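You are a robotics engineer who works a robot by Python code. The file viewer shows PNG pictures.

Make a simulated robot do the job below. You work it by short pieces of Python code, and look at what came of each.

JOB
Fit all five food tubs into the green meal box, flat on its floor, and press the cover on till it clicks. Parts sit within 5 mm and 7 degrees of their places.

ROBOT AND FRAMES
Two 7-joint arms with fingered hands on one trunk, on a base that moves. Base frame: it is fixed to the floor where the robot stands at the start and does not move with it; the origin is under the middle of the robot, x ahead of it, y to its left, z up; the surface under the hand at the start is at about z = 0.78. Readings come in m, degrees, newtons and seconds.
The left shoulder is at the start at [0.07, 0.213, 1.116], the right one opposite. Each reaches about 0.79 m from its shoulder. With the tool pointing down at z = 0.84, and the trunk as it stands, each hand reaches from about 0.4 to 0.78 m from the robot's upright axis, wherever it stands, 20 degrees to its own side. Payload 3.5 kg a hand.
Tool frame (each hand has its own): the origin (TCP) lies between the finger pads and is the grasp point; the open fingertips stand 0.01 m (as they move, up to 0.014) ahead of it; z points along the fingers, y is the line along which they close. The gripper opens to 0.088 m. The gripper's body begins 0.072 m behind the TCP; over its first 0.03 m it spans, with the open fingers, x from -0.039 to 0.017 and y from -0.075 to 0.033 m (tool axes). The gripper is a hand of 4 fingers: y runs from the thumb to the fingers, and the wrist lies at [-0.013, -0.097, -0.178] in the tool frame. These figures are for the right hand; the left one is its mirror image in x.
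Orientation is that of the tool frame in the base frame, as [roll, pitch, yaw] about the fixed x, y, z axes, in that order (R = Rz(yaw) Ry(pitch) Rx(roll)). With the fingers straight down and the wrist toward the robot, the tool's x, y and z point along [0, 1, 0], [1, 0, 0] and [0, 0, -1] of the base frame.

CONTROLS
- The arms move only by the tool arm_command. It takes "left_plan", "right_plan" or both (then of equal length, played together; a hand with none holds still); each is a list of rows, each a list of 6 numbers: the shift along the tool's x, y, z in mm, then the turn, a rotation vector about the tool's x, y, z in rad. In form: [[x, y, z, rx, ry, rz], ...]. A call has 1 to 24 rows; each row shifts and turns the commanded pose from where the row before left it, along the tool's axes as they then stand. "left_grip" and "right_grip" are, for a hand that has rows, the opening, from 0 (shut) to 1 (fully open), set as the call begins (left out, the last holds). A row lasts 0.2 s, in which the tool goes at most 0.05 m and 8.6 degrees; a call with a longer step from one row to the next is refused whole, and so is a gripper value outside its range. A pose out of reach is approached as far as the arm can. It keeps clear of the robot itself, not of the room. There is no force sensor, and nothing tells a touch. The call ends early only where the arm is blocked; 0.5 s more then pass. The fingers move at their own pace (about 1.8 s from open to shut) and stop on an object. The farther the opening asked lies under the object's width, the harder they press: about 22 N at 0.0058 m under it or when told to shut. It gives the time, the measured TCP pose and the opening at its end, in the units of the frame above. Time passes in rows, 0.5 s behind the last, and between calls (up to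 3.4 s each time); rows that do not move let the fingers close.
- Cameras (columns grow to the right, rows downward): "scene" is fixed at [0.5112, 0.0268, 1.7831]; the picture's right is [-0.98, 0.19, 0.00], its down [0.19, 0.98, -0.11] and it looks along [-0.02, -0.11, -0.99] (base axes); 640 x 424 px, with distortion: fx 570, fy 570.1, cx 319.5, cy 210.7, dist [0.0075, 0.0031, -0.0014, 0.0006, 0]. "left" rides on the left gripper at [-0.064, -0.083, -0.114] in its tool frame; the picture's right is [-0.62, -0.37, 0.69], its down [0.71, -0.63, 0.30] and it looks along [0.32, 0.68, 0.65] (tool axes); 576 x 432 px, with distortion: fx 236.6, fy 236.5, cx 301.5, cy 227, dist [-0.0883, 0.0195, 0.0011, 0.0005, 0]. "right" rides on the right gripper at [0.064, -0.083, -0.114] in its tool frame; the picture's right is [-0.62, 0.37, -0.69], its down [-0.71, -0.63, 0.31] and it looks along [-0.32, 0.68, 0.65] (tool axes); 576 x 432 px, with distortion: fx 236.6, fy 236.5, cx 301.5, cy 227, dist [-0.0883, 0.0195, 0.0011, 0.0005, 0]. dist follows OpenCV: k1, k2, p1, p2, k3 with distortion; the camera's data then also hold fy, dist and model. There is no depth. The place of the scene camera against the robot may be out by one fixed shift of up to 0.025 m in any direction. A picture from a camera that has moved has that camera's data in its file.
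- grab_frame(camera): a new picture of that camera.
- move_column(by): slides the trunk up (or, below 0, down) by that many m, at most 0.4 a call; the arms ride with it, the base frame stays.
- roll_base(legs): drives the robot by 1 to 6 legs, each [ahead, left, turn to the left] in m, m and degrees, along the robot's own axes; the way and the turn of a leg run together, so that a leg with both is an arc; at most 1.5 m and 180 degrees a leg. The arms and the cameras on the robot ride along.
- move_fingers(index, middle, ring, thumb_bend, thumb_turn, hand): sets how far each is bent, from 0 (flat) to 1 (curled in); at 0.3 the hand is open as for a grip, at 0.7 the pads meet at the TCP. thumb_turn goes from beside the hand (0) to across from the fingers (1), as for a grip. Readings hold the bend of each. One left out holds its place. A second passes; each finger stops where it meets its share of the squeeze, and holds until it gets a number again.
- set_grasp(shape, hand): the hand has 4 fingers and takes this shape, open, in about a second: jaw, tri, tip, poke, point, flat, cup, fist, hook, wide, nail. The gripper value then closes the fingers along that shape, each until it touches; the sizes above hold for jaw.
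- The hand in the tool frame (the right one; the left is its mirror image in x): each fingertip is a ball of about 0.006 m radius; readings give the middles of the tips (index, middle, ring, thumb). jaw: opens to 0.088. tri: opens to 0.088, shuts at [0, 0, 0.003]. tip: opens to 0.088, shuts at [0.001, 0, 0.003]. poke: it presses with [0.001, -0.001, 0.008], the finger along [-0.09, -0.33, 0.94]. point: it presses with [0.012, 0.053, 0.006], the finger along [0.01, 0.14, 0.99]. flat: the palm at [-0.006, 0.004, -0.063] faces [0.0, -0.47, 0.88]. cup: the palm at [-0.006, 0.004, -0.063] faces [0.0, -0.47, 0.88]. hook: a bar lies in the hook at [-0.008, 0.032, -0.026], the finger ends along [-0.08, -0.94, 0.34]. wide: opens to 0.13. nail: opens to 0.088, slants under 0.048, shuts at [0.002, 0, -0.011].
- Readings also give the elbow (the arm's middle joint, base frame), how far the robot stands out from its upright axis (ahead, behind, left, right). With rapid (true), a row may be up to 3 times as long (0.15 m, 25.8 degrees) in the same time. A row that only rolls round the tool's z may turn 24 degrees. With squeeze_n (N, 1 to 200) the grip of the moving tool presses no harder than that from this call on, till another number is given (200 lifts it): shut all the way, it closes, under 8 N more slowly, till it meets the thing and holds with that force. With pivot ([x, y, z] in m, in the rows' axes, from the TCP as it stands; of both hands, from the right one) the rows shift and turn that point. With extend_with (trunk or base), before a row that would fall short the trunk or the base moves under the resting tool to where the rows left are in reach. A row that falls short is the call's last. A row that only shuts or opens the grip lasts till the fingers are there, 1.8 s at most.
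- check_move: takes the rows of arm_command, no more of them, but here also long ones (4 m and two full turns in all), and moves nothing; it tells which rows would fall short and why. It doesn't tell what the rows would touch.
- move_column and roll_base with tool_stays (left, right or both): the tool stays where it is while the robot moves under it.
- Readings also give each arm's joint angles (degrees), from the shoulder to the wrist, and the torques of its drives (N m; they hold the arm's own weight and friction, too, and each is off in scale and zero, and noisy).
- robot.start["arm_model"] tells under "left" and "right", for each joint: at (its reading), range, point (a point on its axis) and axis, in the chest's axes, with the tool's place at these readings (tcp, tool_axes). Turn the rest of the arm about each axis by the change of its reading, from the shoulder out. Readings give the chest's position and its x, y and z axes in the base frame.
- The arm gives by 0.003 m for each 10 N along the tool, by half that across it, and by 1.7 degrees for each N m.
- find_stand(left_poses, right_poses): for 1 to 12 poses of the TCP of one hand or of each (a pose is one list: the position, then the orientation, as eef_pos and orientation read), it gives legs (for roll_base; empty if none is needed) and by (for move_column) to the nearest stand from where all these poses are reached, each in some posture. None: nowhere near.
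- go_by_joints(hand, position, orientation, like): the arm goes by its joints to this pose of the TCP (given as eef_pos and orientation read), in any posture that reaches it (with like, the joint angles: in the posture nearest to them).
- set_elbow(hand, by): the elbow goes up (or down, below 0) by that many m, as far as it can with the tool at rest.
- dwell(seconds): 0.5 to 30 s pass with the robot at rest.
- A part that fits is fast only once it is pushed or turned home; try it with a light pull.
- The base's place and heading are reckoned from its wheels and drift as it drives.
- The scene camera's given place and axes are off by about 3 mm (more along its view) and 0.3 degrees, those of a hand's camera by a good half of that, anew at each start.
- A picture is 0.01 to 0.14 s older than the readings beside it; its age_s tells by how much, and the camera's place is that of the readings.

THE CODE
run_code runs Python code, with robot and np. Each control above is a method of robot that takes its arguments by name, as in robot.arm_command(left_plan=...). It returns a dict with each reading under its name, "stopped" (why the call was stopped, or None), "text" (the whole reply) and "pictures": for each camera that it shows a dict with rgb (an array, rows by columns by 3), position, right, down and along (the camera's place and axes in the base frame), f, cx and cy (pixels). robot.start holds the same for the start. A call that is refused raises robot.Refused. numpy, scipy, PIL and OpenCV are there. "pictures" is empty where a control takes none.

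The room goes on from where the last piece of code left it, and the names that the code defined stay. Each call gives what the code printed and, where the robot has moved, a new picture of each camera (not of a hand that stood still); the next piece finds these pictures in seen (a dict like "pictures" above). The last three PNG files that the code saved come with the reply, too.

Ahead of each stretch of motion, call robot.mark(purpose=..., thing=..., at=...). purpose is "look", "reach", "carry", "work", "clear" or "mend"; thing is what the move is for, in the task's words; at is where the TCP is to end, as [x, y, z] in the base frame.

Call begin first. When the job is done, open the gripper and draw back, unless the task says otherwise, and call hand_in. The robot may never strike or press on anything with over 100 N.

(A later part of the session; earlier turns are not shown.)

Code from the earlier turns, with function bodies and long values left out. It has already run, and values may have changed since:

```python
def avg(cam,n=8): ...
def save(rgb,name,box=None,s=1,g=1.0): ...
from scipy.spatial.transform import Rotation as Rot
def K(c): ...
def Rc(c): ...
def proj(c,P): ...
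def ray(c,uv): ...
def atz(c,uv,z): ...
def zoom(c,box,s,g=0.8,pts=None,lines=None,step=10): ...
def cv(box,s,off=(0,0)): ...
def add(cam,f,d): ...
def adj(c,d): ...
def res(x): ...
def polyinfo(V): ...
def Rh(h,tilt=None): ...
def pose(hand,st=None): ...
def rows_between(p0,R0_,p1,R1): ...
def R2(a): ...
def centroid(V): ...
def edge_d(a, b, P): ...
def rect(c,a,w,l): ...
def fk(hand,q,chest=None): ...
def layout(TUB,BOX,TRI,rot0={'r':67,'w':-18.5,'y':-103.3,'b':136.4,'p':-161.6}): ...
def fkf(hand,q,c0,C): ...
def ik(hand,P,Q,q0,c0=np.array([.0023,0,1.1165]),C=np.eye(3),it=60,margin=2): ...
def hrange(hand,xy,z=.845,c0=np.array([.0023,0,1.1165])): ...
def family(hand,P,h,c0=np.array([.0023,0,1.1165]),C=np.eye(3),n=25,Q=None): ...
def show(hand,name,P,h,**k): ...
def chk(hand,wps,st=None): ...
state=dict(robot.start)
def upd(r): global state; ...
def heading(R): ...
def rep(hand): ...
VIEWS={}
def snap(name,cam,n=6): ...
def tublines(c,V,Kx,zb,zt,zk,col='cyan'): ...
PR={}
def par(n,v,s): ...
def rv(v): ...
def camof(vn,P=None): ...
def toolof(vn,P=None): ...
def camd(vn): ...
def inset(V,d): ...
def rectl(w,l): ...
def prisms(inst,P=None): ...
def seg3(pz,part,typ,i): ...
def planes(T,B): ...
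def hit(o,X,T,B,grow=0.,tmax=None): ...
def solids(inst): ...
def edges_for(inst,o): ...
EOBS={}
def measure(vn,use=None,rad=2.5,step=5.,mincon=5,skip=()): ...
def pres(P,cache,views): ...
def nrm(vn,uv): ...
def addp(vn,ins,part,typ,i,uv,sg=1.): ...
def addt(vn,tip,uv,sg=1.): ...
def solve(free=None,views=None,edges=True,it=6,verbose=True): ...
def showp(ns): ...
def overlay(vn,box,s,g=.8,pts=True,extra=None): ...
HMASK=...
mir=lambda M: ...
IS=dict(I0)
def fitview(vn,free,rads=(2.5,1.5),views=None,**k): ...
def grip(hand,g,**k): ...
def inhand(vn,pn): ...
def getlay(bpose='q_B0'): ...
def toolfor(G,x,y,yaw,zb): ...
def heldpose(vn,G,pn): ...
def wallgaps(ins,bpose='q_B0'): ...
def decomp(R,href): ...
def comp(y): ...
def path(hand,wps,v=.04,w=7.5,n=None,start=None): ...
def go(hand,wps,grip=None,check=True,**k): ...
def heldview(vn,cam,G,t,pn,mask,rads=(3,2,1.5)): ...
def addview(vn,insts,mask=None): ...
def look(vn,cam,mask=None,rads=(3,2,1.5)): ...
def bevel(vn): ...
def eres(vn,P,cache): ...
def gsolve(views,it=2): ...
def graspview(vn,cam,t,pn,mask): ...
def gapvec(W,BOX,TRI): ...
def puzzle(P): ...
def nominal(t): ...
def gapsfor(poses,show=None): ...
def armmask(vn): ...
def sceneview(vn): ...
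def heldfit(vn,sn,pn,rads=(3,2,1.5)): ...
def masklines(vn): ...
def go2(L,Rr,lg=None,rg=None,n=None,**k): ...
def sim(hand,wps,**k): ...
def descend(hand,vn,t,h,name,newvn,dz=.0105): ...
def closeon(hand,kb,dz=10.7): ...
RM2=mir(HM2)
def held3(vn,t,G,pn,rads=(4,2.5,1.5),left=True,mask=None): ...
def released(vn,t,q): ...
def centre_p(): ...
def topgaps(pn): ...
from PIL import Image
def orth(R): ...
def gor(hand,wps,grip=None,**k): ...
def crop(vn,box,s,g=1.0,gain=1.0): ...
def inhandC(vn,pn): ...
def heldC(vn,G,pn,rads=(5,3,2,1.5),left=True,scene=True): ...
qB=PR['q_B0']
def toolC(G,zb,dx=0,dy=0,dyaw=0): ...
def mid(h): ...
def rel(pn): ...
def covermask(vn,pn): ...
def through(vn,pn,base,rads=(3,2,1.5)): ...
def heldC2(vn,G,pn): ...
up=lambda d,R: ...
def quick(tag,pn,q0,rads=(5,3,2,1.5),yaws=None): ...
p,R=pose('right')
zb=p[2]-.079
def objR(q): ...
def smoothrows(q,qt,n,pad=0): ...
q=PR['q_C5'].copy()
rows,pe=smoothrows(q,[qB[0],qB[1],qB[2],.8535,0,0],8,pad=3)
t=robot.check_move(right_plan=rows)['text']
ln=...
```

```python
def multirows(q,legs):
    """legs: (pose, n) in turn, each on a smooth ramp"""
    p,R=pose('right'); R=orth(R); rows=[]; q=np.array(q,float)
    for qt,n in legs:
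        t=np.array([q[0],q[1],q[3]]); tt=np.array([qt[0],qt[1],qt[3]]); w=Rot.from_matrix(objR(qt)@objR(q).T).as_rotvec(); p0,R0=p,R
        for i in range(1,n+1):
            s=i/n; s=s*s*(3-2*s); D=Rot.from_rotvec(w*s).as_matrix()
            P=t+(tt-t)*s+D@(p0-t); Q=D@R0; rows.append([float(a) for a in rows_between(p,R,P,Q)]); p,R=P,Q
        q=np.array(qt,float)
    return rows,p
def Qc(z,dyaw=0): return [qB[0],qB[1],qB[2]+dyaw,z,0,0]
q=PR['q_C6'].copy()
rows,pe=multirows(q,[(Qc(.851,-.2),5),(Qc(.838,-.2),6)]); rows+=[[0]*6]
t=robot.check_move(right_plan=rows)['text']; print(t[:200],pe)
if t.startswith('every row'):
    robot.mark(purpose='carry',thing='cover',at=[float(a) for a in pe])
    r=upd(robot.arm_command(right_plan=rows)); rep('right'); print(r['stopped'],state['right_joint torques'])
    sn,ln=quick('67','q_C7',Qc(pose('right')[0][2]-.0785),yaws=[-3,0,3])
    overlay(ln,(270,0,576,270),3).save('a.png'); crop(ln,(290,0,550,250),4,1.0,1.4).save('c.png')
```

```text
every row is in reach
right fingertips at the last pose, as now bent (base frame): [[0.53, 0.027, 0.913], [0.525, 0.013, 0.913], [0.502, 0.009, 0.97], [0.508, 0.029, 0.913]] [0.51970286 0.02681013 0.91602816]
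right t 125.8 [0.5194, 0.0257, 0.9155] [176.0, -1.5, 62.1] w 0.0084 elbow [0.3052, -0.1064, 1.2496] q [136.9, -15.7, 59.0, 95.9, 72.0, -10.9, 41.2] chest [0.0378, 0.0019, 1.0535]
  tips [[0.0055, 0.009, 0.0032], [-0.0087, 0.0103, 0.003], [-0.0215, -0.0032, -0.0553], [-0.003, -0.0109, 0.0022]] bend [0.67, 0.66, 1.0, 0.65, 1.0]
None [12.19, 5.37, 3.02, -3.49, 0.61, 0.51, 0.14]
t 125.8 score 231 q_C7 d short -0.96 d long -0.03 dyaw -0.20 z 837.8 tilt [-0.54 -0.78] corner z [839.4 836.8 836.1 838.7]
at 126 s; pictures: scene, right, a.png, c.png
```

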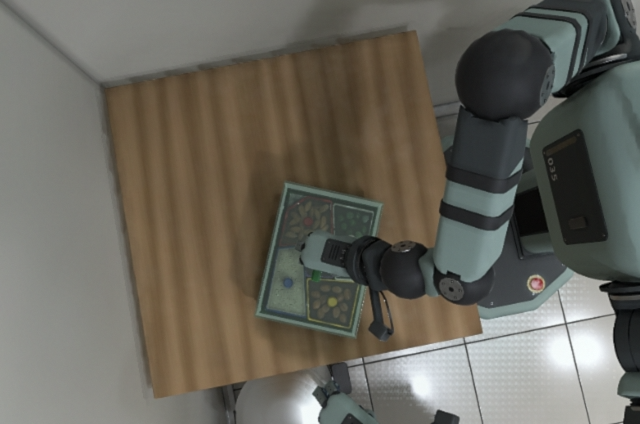

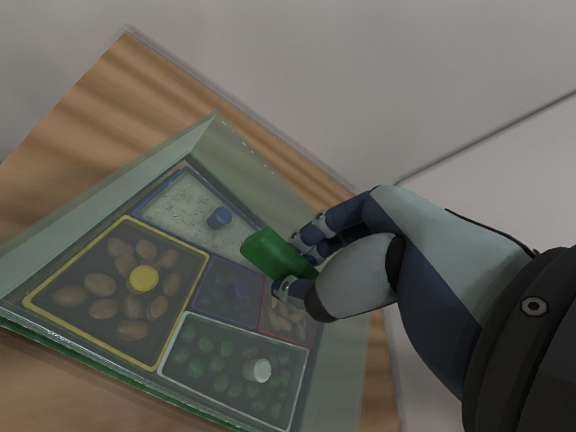

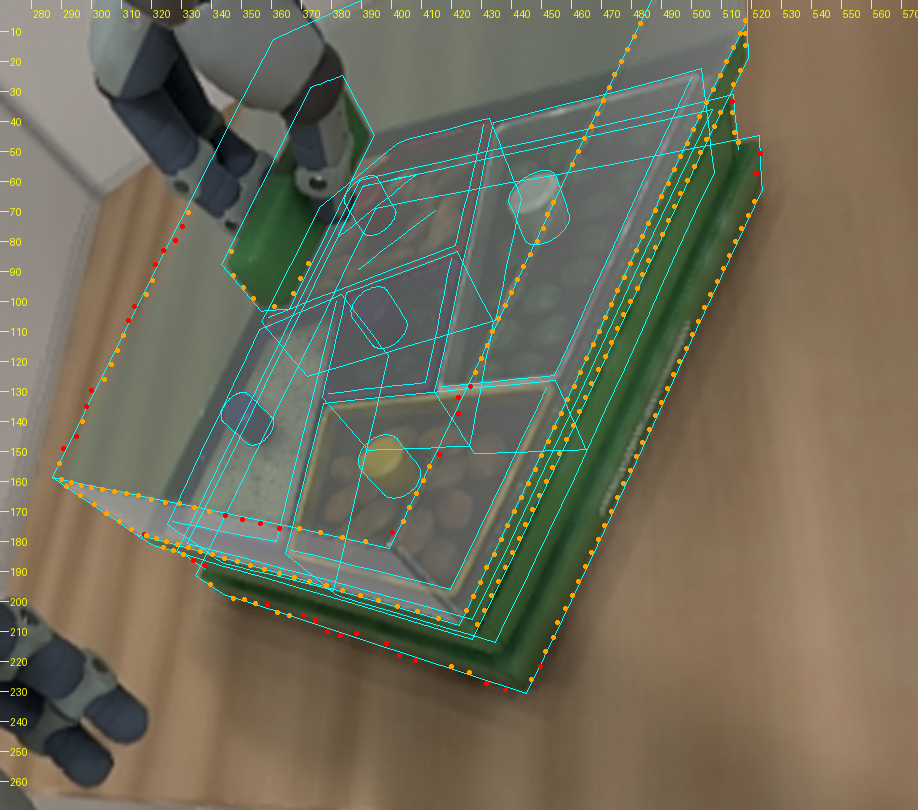

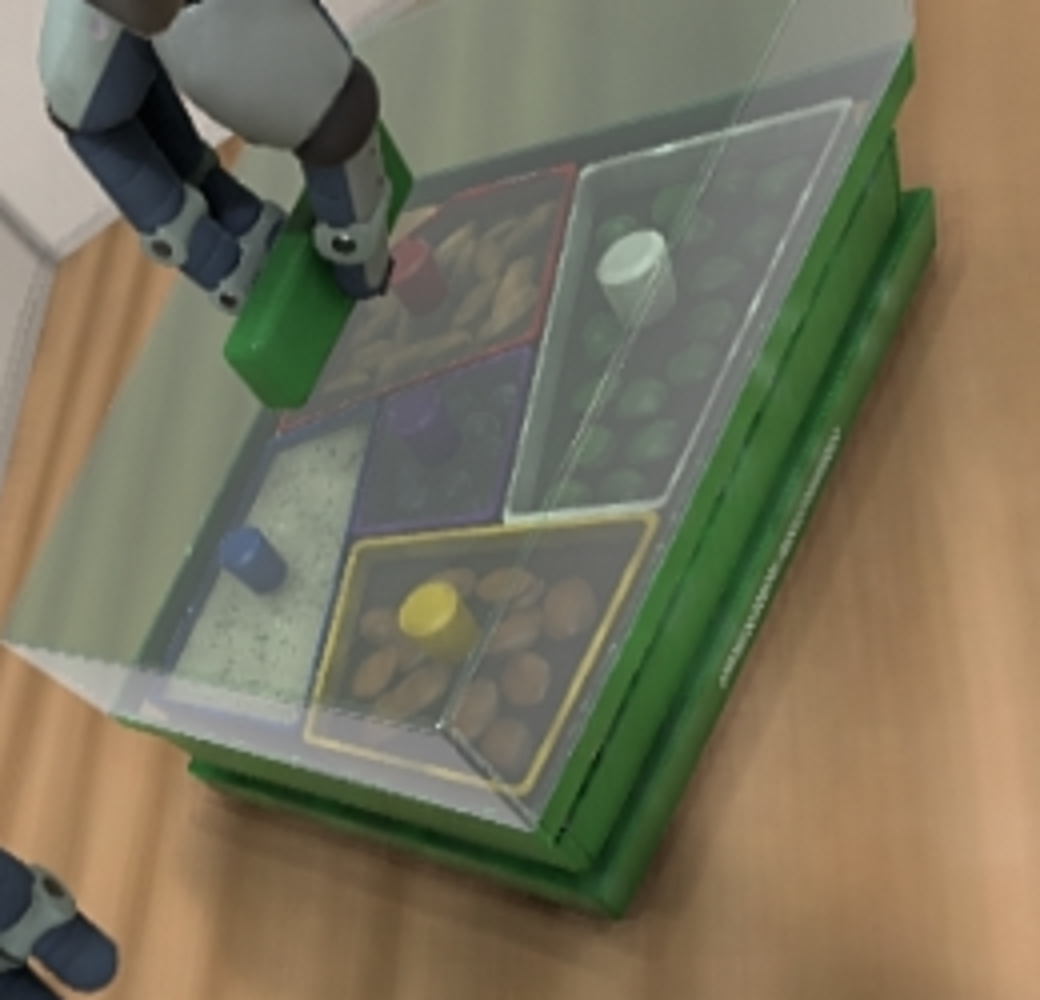

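```python
def full(vn,pn,sn,ln):
    snap(vn,'right'); addview(vn,IS.values(),RM2); im=through(vn,pn,RM2)
    for rad in(3,2,1.5):
        measure(vn,rad=rad,use=['C'],mincon=3); measure(ln,rad=1.5); measure(sn,rad=1.6,use=['C']); solve(free=['v_'+ln,pn],views=[vn,ln,sn],it=2,verbose=False)
    print([(v,len(EOBS[v]['sig']),np.median(np.abs(eres(v,PR,{}))).round(2)) for v in(vn,ln,sn)]); rel(pn); showp(['v_'+ln,pn]); return inhandC(vn,pn)
GC7=full('R31','q_C7',sn,ln)
overlay('R31',(0,90,400,432),2.5).save('a.png'); overlay(ln,(270,0,576,270),3).save('b.png'); crop('R31',(0,90,400,432),3,1.0,1.4).save('c.png')
```

```text
through R31 248 0.39
v_R31 [ 1.36  1.67 -0.65 -0.1  -0.08 -0.02] +- [0.28 0.34 0.2  0.1  0.08 0.05]
[('R31', 187, np.float64(0.22)), ('LL67', 262, np.float64(0.24)), ('S67', 49, np.float64(0.51))]
q_C7 d short -1.14 d long -0.09 dyaw -0.17 z 837.7 tilt [-0.63 -1.43] corner z [839.9 835.6 835.5 839.9]
v_LL67 [-0.99 -0.75 -1.02  0.02 -0.11 -0.01] +- [0.4  0.36 0.41 0.09 0.08 0.07]
q_C7 [518.45  23.58 156.6  837.73  -0.63  -1.43] +- [0.08 0.13 0.06 0.16 0.1  0.07]
tool [0.5187 0.0262 0.9158] [175.95  -1.29  62.1 ] bar base in tool [-2.8 -1.6 10.6] axis in tool (deg) [1.18 2.48] yaw-heading 184.59
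at 126 s; pictures: a.png, b.png, c.png
```

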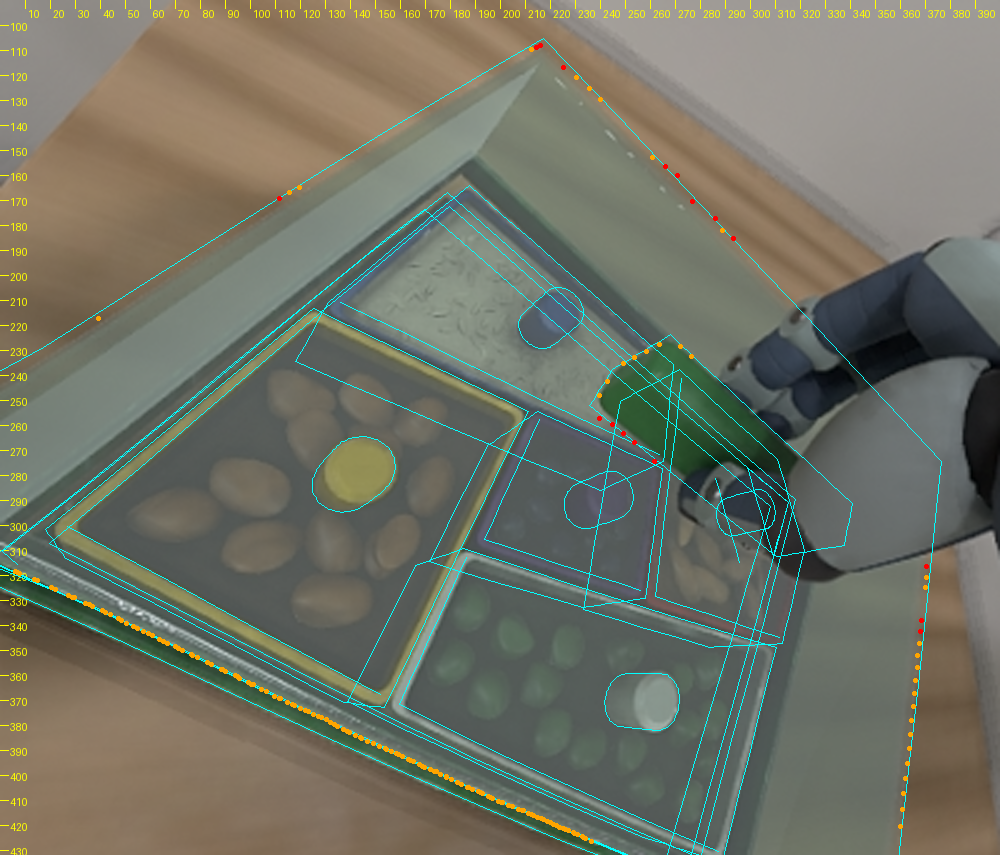

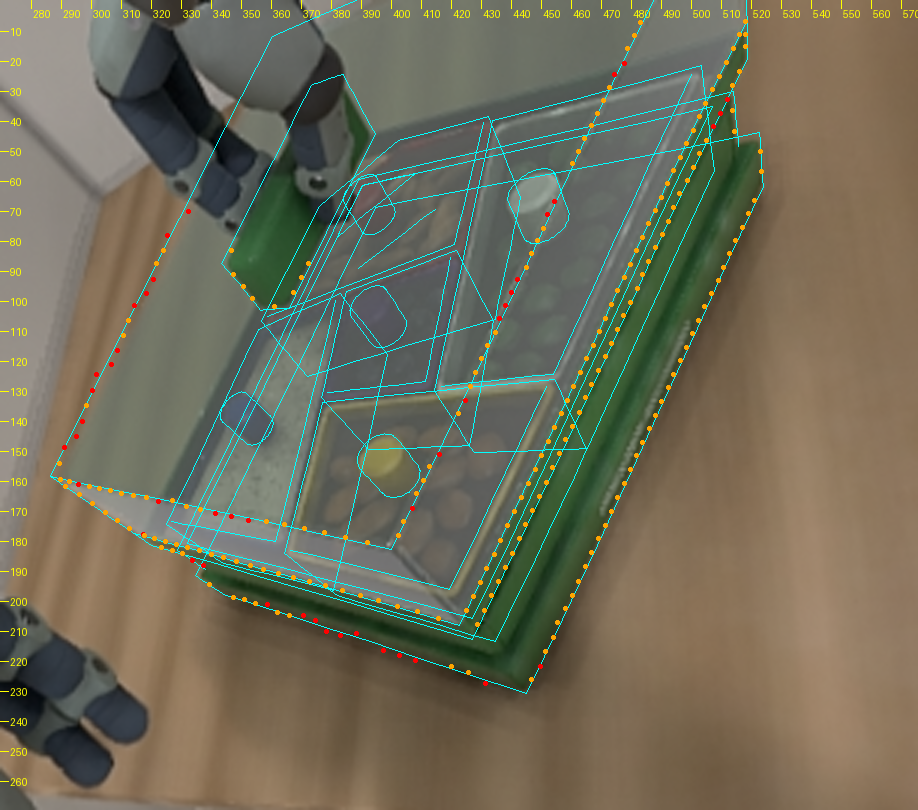

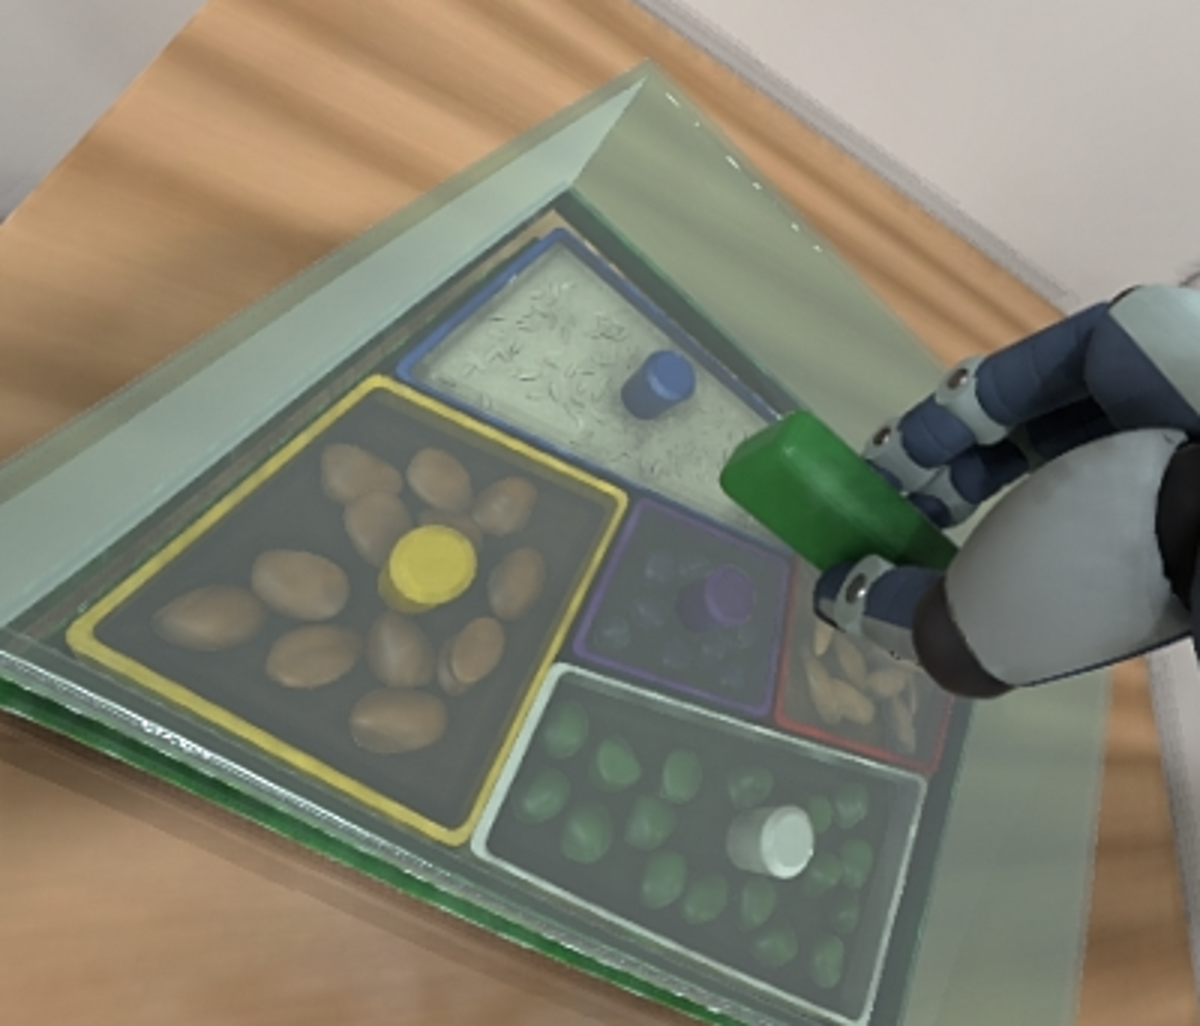

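```python
a=np.radians(qB[2]); u=np.array([np.cos(a),np.sin(a)])
q=np.array([*(qB[:2]-0.0007*u),qB[2]-.2,.8376,-.35,-.5])
rows,pe=multirows(q,[(Qc(.823),8)]); rows+=[[0]*6]
t=robot.check_move(right_plan=rows)['text']; print(t[:200],pe)
if t.startswith('every row'):
    robot.mark(purpose='carry',thing='cover',at=[float(a) for a in pe])
    r=upd(robot.arm_command(right_plan=rows)); rep('right'); print(r['stopped'],state['right_joint torques'])
    sn,ln=quick('68','q_C8',Qc(pose('right')[0][2]-.0782),yaws=[-1.5,0,1.5],rads=(3,2,1.5))
    overlay(ln,(270,0,576,270),3).save('a.png'); crop(ln,(290,0,550,250),4,1.0,1.4).save('c.png')
```

```text
every row is in reach
right fingertips at the last pose, as now bent (base frame): [[0.53, 0.027, 0.899], [0.525, 0.013, 0.898], [0.503, 0.008, 0.955], [0.508, 0.028, 0.898]] [0.51943107 0.02550736 0.9008959 ]
right t 127.7 [0.5195, 0.025, 0.9011] [176.7, -1.7, 62.1] w 0.0084 elbow [0.3112, -0.1083, 1.2407] q [135.1, -15.7, 58.1, 96.4, 71.0, -9.4, 42.4] chest [0.0378, 0.0018, 1.0535]
  tips [[0.0055, 0.009, 0.0032], [-0.0087, 0.0103, 0.003], [-0.0215, -0.0032, -0.0553], [-0.003, -0.0109, 0.0022]] bend [0.67, 0.66, 1.0, 0.65, 1.0]
None [12.12, 4.91, 3.12, -3.12, 0.65, 0.55, 0.19]
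t 127.7 score 234 q_C8 d short -0.30 d long 0.08 dyaw -0.13 z 823.2 tilt [-0.06  0.02] corner z [823.3 823.3 823.  823.1]
at 128 s; pictures: scene, right, a.png, c.png
```

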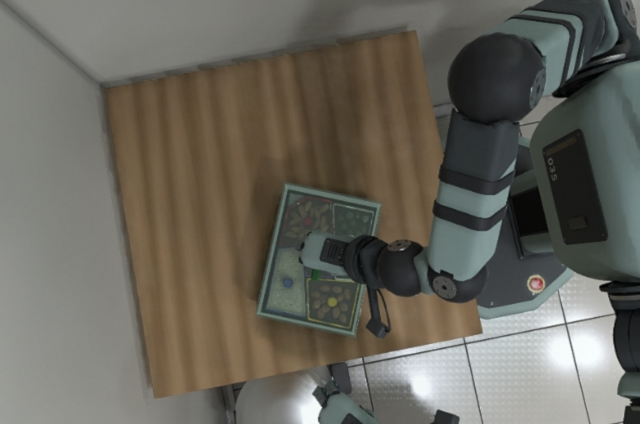

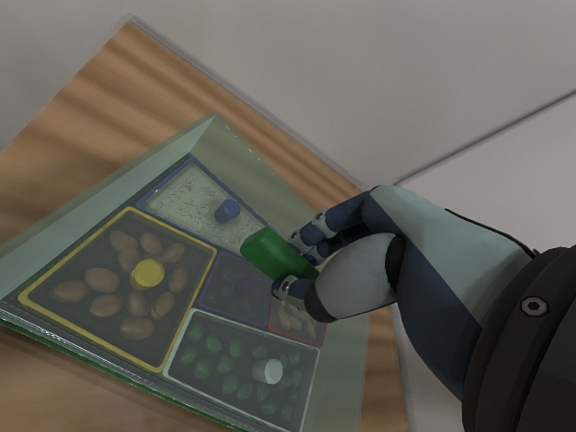

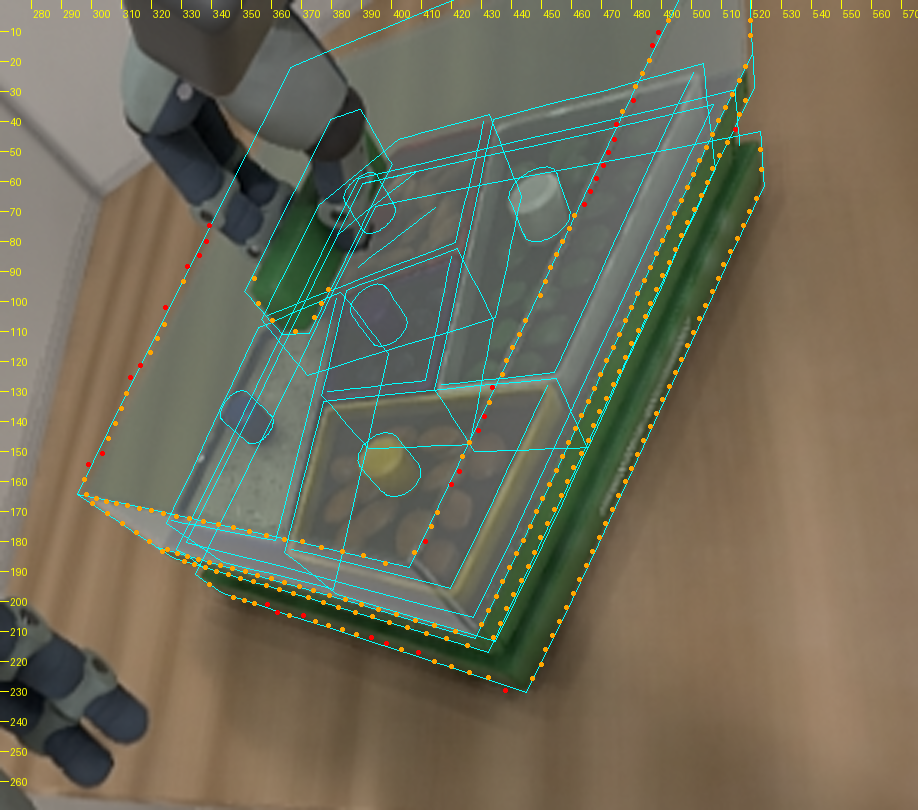

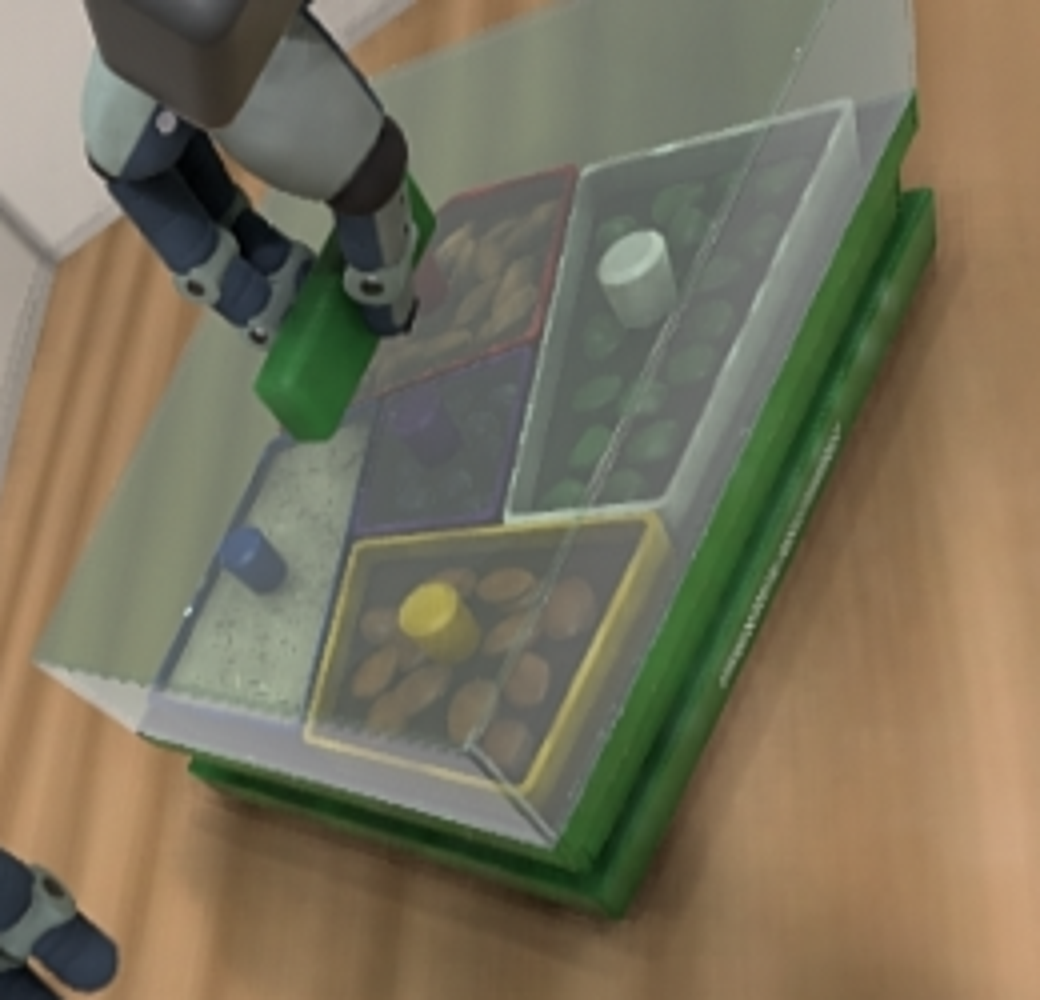

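```python
q=np.array(Qc(.823)); 
rows,pe=multirows(q,[(Qc(.800),9)]); rows+=[[0]*6]
t=robot.check_move(right_plan=rows)['text']; print(t[:200],pe)
if t.startswith('every row'):
    robot.mark(purpose='work',thing='cover',at=[float(a) for a in pe+[0,0,.005]])
    r=upd(robot.arm_command(right_plan=rows)); rep('right'); print(r['stopped'],state['right_joint torques'])
    sn,ln=quick('69','q_C9',Qc(pose('right')[0][2]-.0782),yaws=[0],rads=(3,2,1.5))
    overlay(ln,(270,0,576,270),3).save('a.png'); crop(ln,(290,0,550,250),4,1.0,1.4).save('c.png')
```

```text
every row is in reach
right fingertips at the last pose, as now bent (base frame): [[0.53, 0.027, 0.876], [0.525, 0.013, 0.875], [0.503, 0.008, 0.932], [0.509, 0.028, 0.875]] [0.5195 0.025  0.8781]
right t 129.8 [0.5195, 0.0258, 0.8809] [176.5, -1.7, 62.2] w 0.0088 elbow [0.3196, -0.107, 1.2274] q [132.6, -16.9, 56.6, 96.5, 70.1, -7.2, 44.3] chest [0.0389, 0.0025, 1.055]
  tips [[0.0055, 0.009, 0.0032], [-0.0088, 0.0095, 0.0033], [-0.0215, -0.0032, -0.0553], [-0.003, -0.0109, 0.0022]] bend [0.68, 0.67, 1.0, 0.65, 1.0]
None [8.98, 4.19, 1.65, -2.4, 0.21, -0.1, 0.03]
t 129.8 score 150 q_C9 d short -1.11 d long 0.75 dyaw 0.10 z 802.4 tilt [-1.1  -1.24] corner z [805.6 801.2 799.2 803.6]
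at 130 s; pictures: scene, right, a.png, c.png
```

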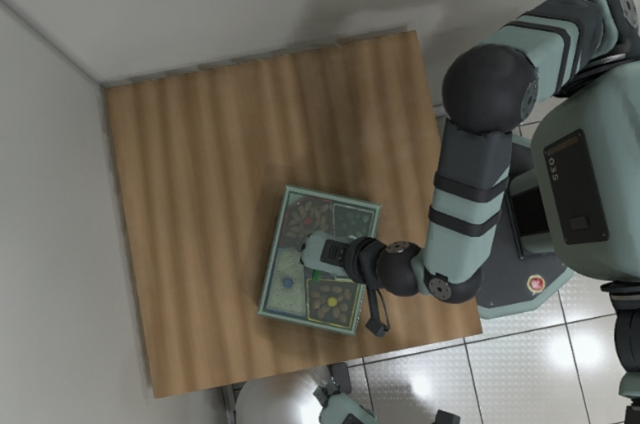

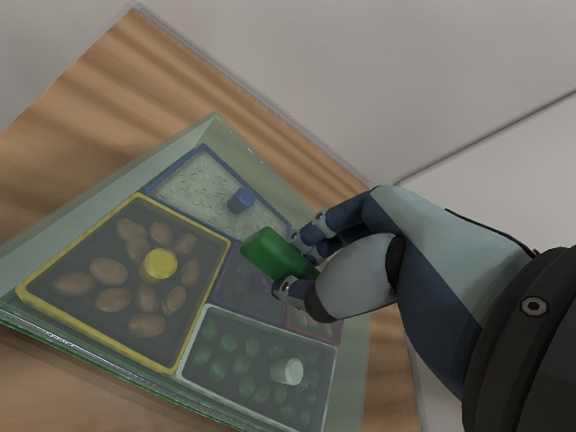

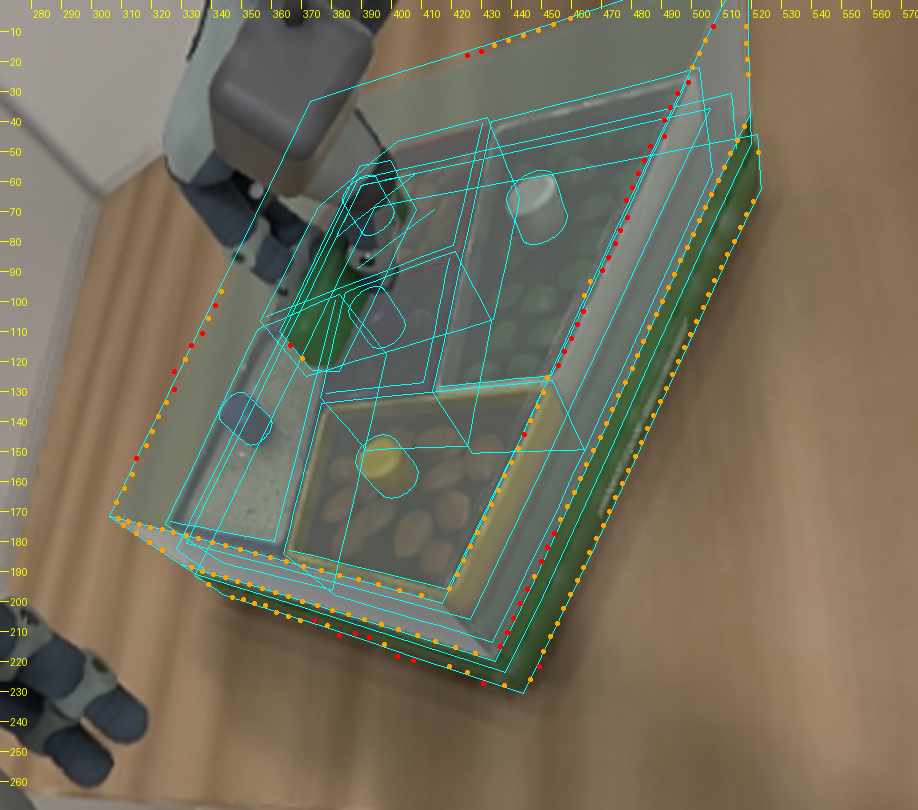

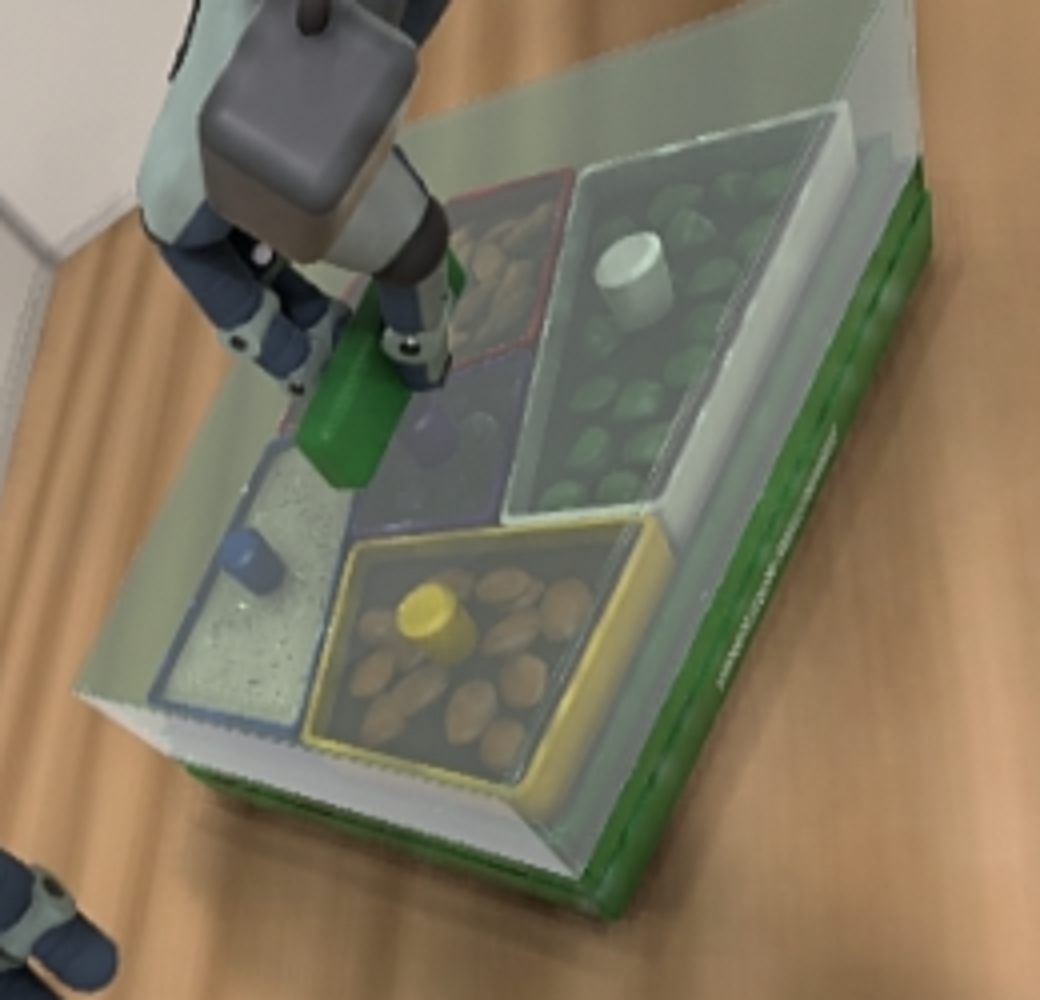

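```python
p,R=pose('right'); R=orth(R); z9=p[2]
robot.mark(purpose='work',thing='cover',at=[float(a) for a in p-[0,0,.003]])
r=upd(robot.arm_command(right_plan=[up(-d,R) for d in(1.5,2,2,2,1.5)]+[[0]*6])); rep('right'); print(r['stopped'],state['right_joint torques'])
sn,ln=quick('70','q_C10',Qc(pose('right')[0][2]-.0782),yaws=[0],rads=(3,2,1.5))
A=crop('LL69',(410,20,540,245),5,1.0,1.6); B=crop(ln,(410,20,540,245),5,1.0,1.6)
im=Image.new('RGB',(A.width*2,A.height)); im.paste(A,(0,0)); im.paste(B,(A.width,0)); im.save('a.png')
```

```text
right t 131.1 [0.5195, 0.0247, 0.8816] [176.4, -2.1, 62.1] w 0.0088 elbow [0.3209, -0.1019, 1.2279] q [132.2, -16.8, 56.3, 96.3, 69.9, -6.8, 44.3] chest [0.0348, 0.0011, 1.0541]
  tips [[0.0074, 0.0095, 0.0025], [-0.0088, 0.0095, 0.0033], [-0.0215, -0.0032, -0.0553], [-0.003, -0.0109, 0.0022]] bend [0.68, 0.67, 1.0, 0.64, 1.0]
None [1.74, 2.68, -0.35, 0.34, -1.14, -0.94, -0.04]
t 131.1 score 146 q_C10 d short -1.19 d long 0.17 dyaw -0.07 z 802.6 tilt [-1.22 -1.48] corner z [806.2 801.  799.  804.2]
at 131 s; pictures: scene, a.png
```

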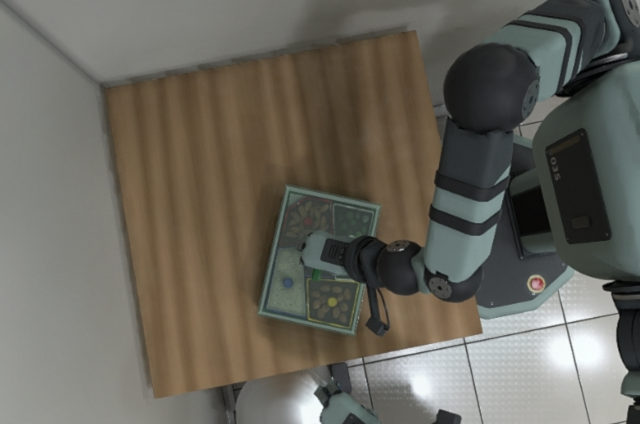

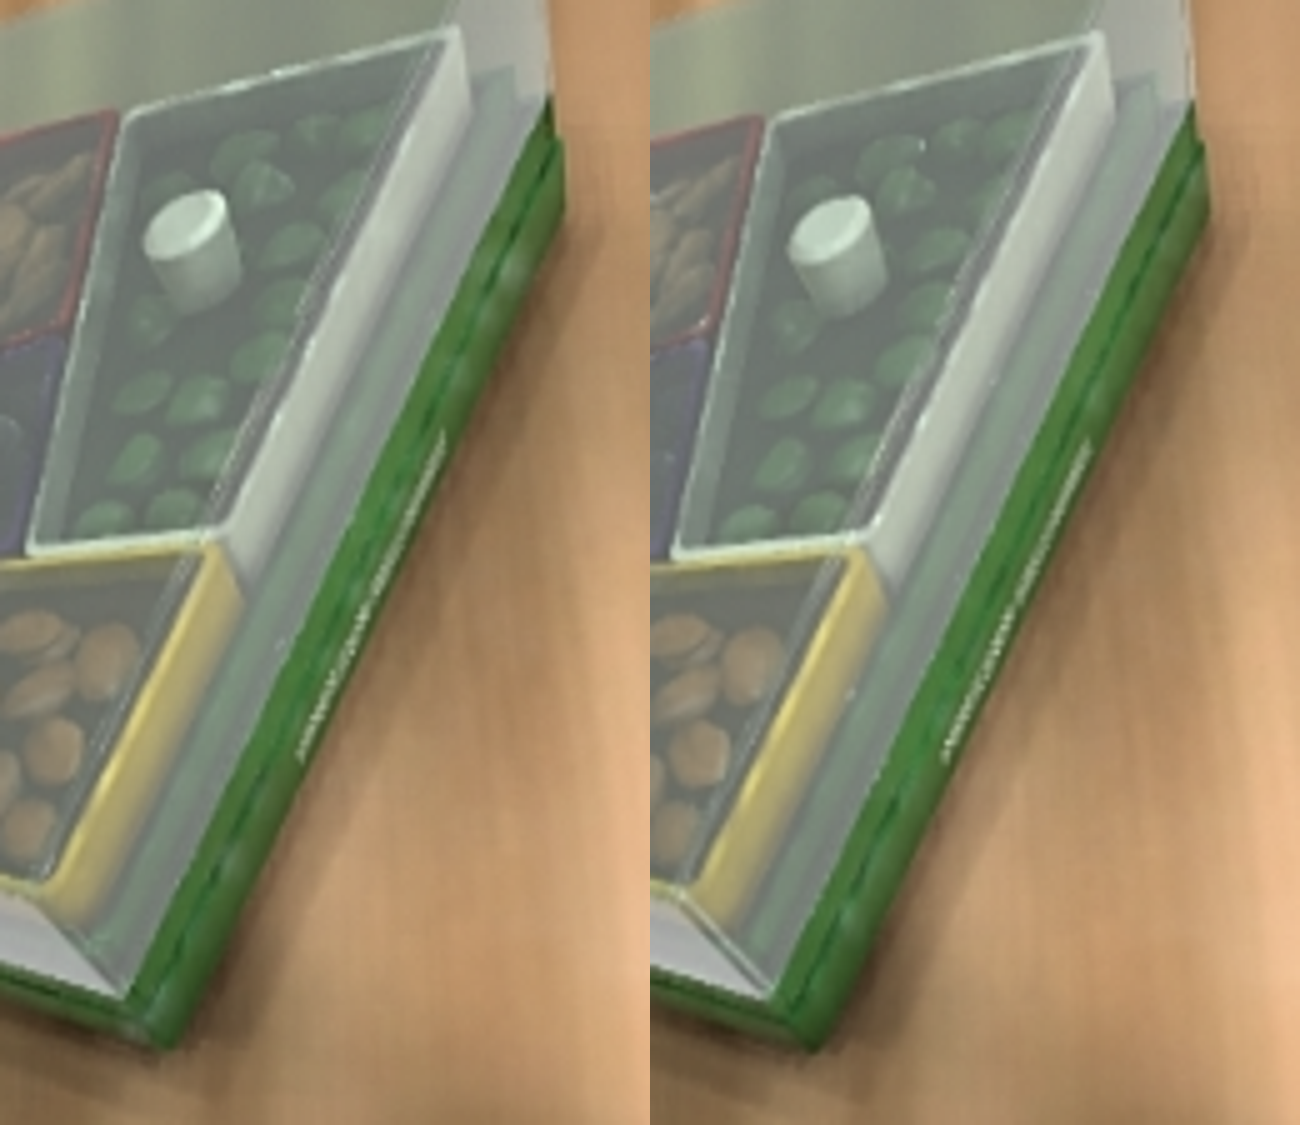

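```python
snap('R33','right')
p,R=pose('right'); R=orth(R)
r=upd(robot.arm_command(right_plan=[up(-d,R) for d in(1.5,1.5,1)]+[[0]*6])); rep('right'); print(r['stopped'],state['right_joint torques'])
snap('R34','right'); snap('LL71','left')
A=crop('LL70',(410,20,540,245),5,1.0,1.6); B=crop('LL71',(410,20,540,245),5,1.0,1.6)
im=Image.new('RGB',(A.width*2,A.height)); im.paste(A,(0,0)); im.paste(B,(A.width,0)); im.save('a.png')
A=crop('R33',(0,100,380,432),2,1.0,1.4); B=crop('R34',(0,100,380,432),2,1.0,1.4)
im=Image.new('RGB',(A.width*2,A.height)); im.paste(A,(0,0)); im.paste(B,(A.width,0)); im.save('b.png')
```

```text
right t 132.0 [0.5194, 0.0247, 0.8815] [176.4, -2.3, 62.0] w 0.0088 elbow [0.3232, -0.1023, 1.2281] q [132.1, -16.7, 56.2, 96.4, 69.7, -6.6, 44.4] chest [0.0345, 0.0031, 1.055]
  tips [[0.0074, 0.0095, 0.0025], [-0.0087, 0.01, 0.0023], [-0.0215, -0.0032, -0.0553], [-0.003, -0.0109, 0.0022]] bend [0.68, 0.67, 1.0, 0.64, 1.0]
None [-0.85, 1.89, -1.15, 2.41, -1.52, -1.58, -0.07]
Traceback (most recent call last):
  File "code90", line 5, in <module>
    A=crop('LL70',(410,20,540,245),5,1.0,1.6); B=crop('LL71',(410,20,540,245),5,1.0,1.6)
                                                 ~~~~^^^^^^^^^^^^^^^^^^^^^^^^^^^^^^^^^^^
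  File "code73", line 5, in crop
    im=camd(vn)['rgb'].astype(float)/255; im=np.clip((im*gain)**g,0,1); x0,y0,x1,y1=box
       ~~~~^^^^
KeyError: 'v_LL71'
at 132 s; pictures: scene
```

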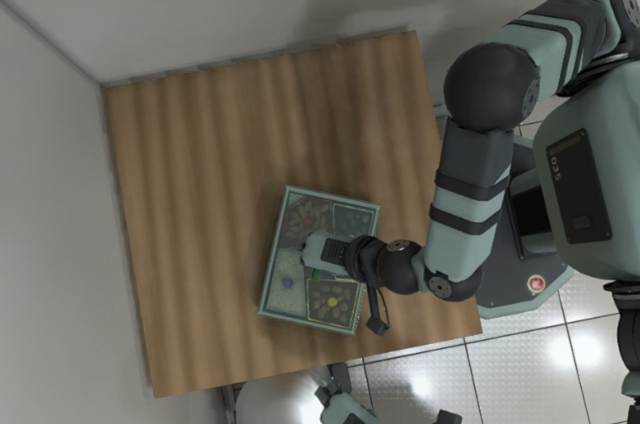

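```python
def crop(vn,box,s,g=1.0,gain=1.0):
    im=VIEWS[vn]['rgb'].astype(float)/255; im=np.clip((im*gain)**g,0,1); x0,y0,x1,y1=box
    return Image.fromarray((im[y0:y1,x0:x1]*255).astype(np.uint8)).resize(((x1-x0)*s,(y1-y0)*s),Image.BICUBIC)
def side(names,box,s,gain,fn):
    L=[crop(n,box,s,1.0,gain) for n in names]; im=Image.new('RGB',(L[0].width*len(L),L[0].height))
    for i,A in enumerate(L): im.paste(A,(i*A.width,0))
    im.save(fn)
p,R=pose('right'); R=orth(R)
robot.mark(purpose='work',thing='cover',at=[float(a) for a in p+[0,0,.003]])
# commanded z is 0.8651: back to 0.8845, about 3 mm of pull
r=upd(robot.arm_command(right_plan=[up(d,R) for d in(3,5,5,3,1.5,1.2,.7)]+[[0]*6])); rep('right'); print(r['stopped'],state['right_joint torques'])
snap('R35','right'); snap('LL72','left')
side(['LL71','LL72'],(410,20,540,245),5,1.6,'a.png'); side(['R34','R35'],(0,100,380,432),2,1.4,'b.png')
```

```text
right t 133.7 [0.5192, 0.025, 0.882] [176.7, -1.5, 62.1] w 0.0087 elbow [0.3174, -0.103, 1.2301] q [133.0, -16.9, 56.7, 96.6, 70.0, -7.8, 44.1] chest [0.0392, 0.0016, 1.0545]
  tips [[0.0074, 0.0095, 0.0025], [-0.0089, 0.0094, 0.0032], [-0.0215, -0.0032, -0.0553], [-0.0019, -0.0115, 0.0017]] bend [0.68, 0.67, 1.0, 0.64, 1.0]
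None [14.48, 5.22, 3.31, -5.37, 0.57, 1.47, 0.31]
at 134 s; pictures: scene, a.png, b.png
```

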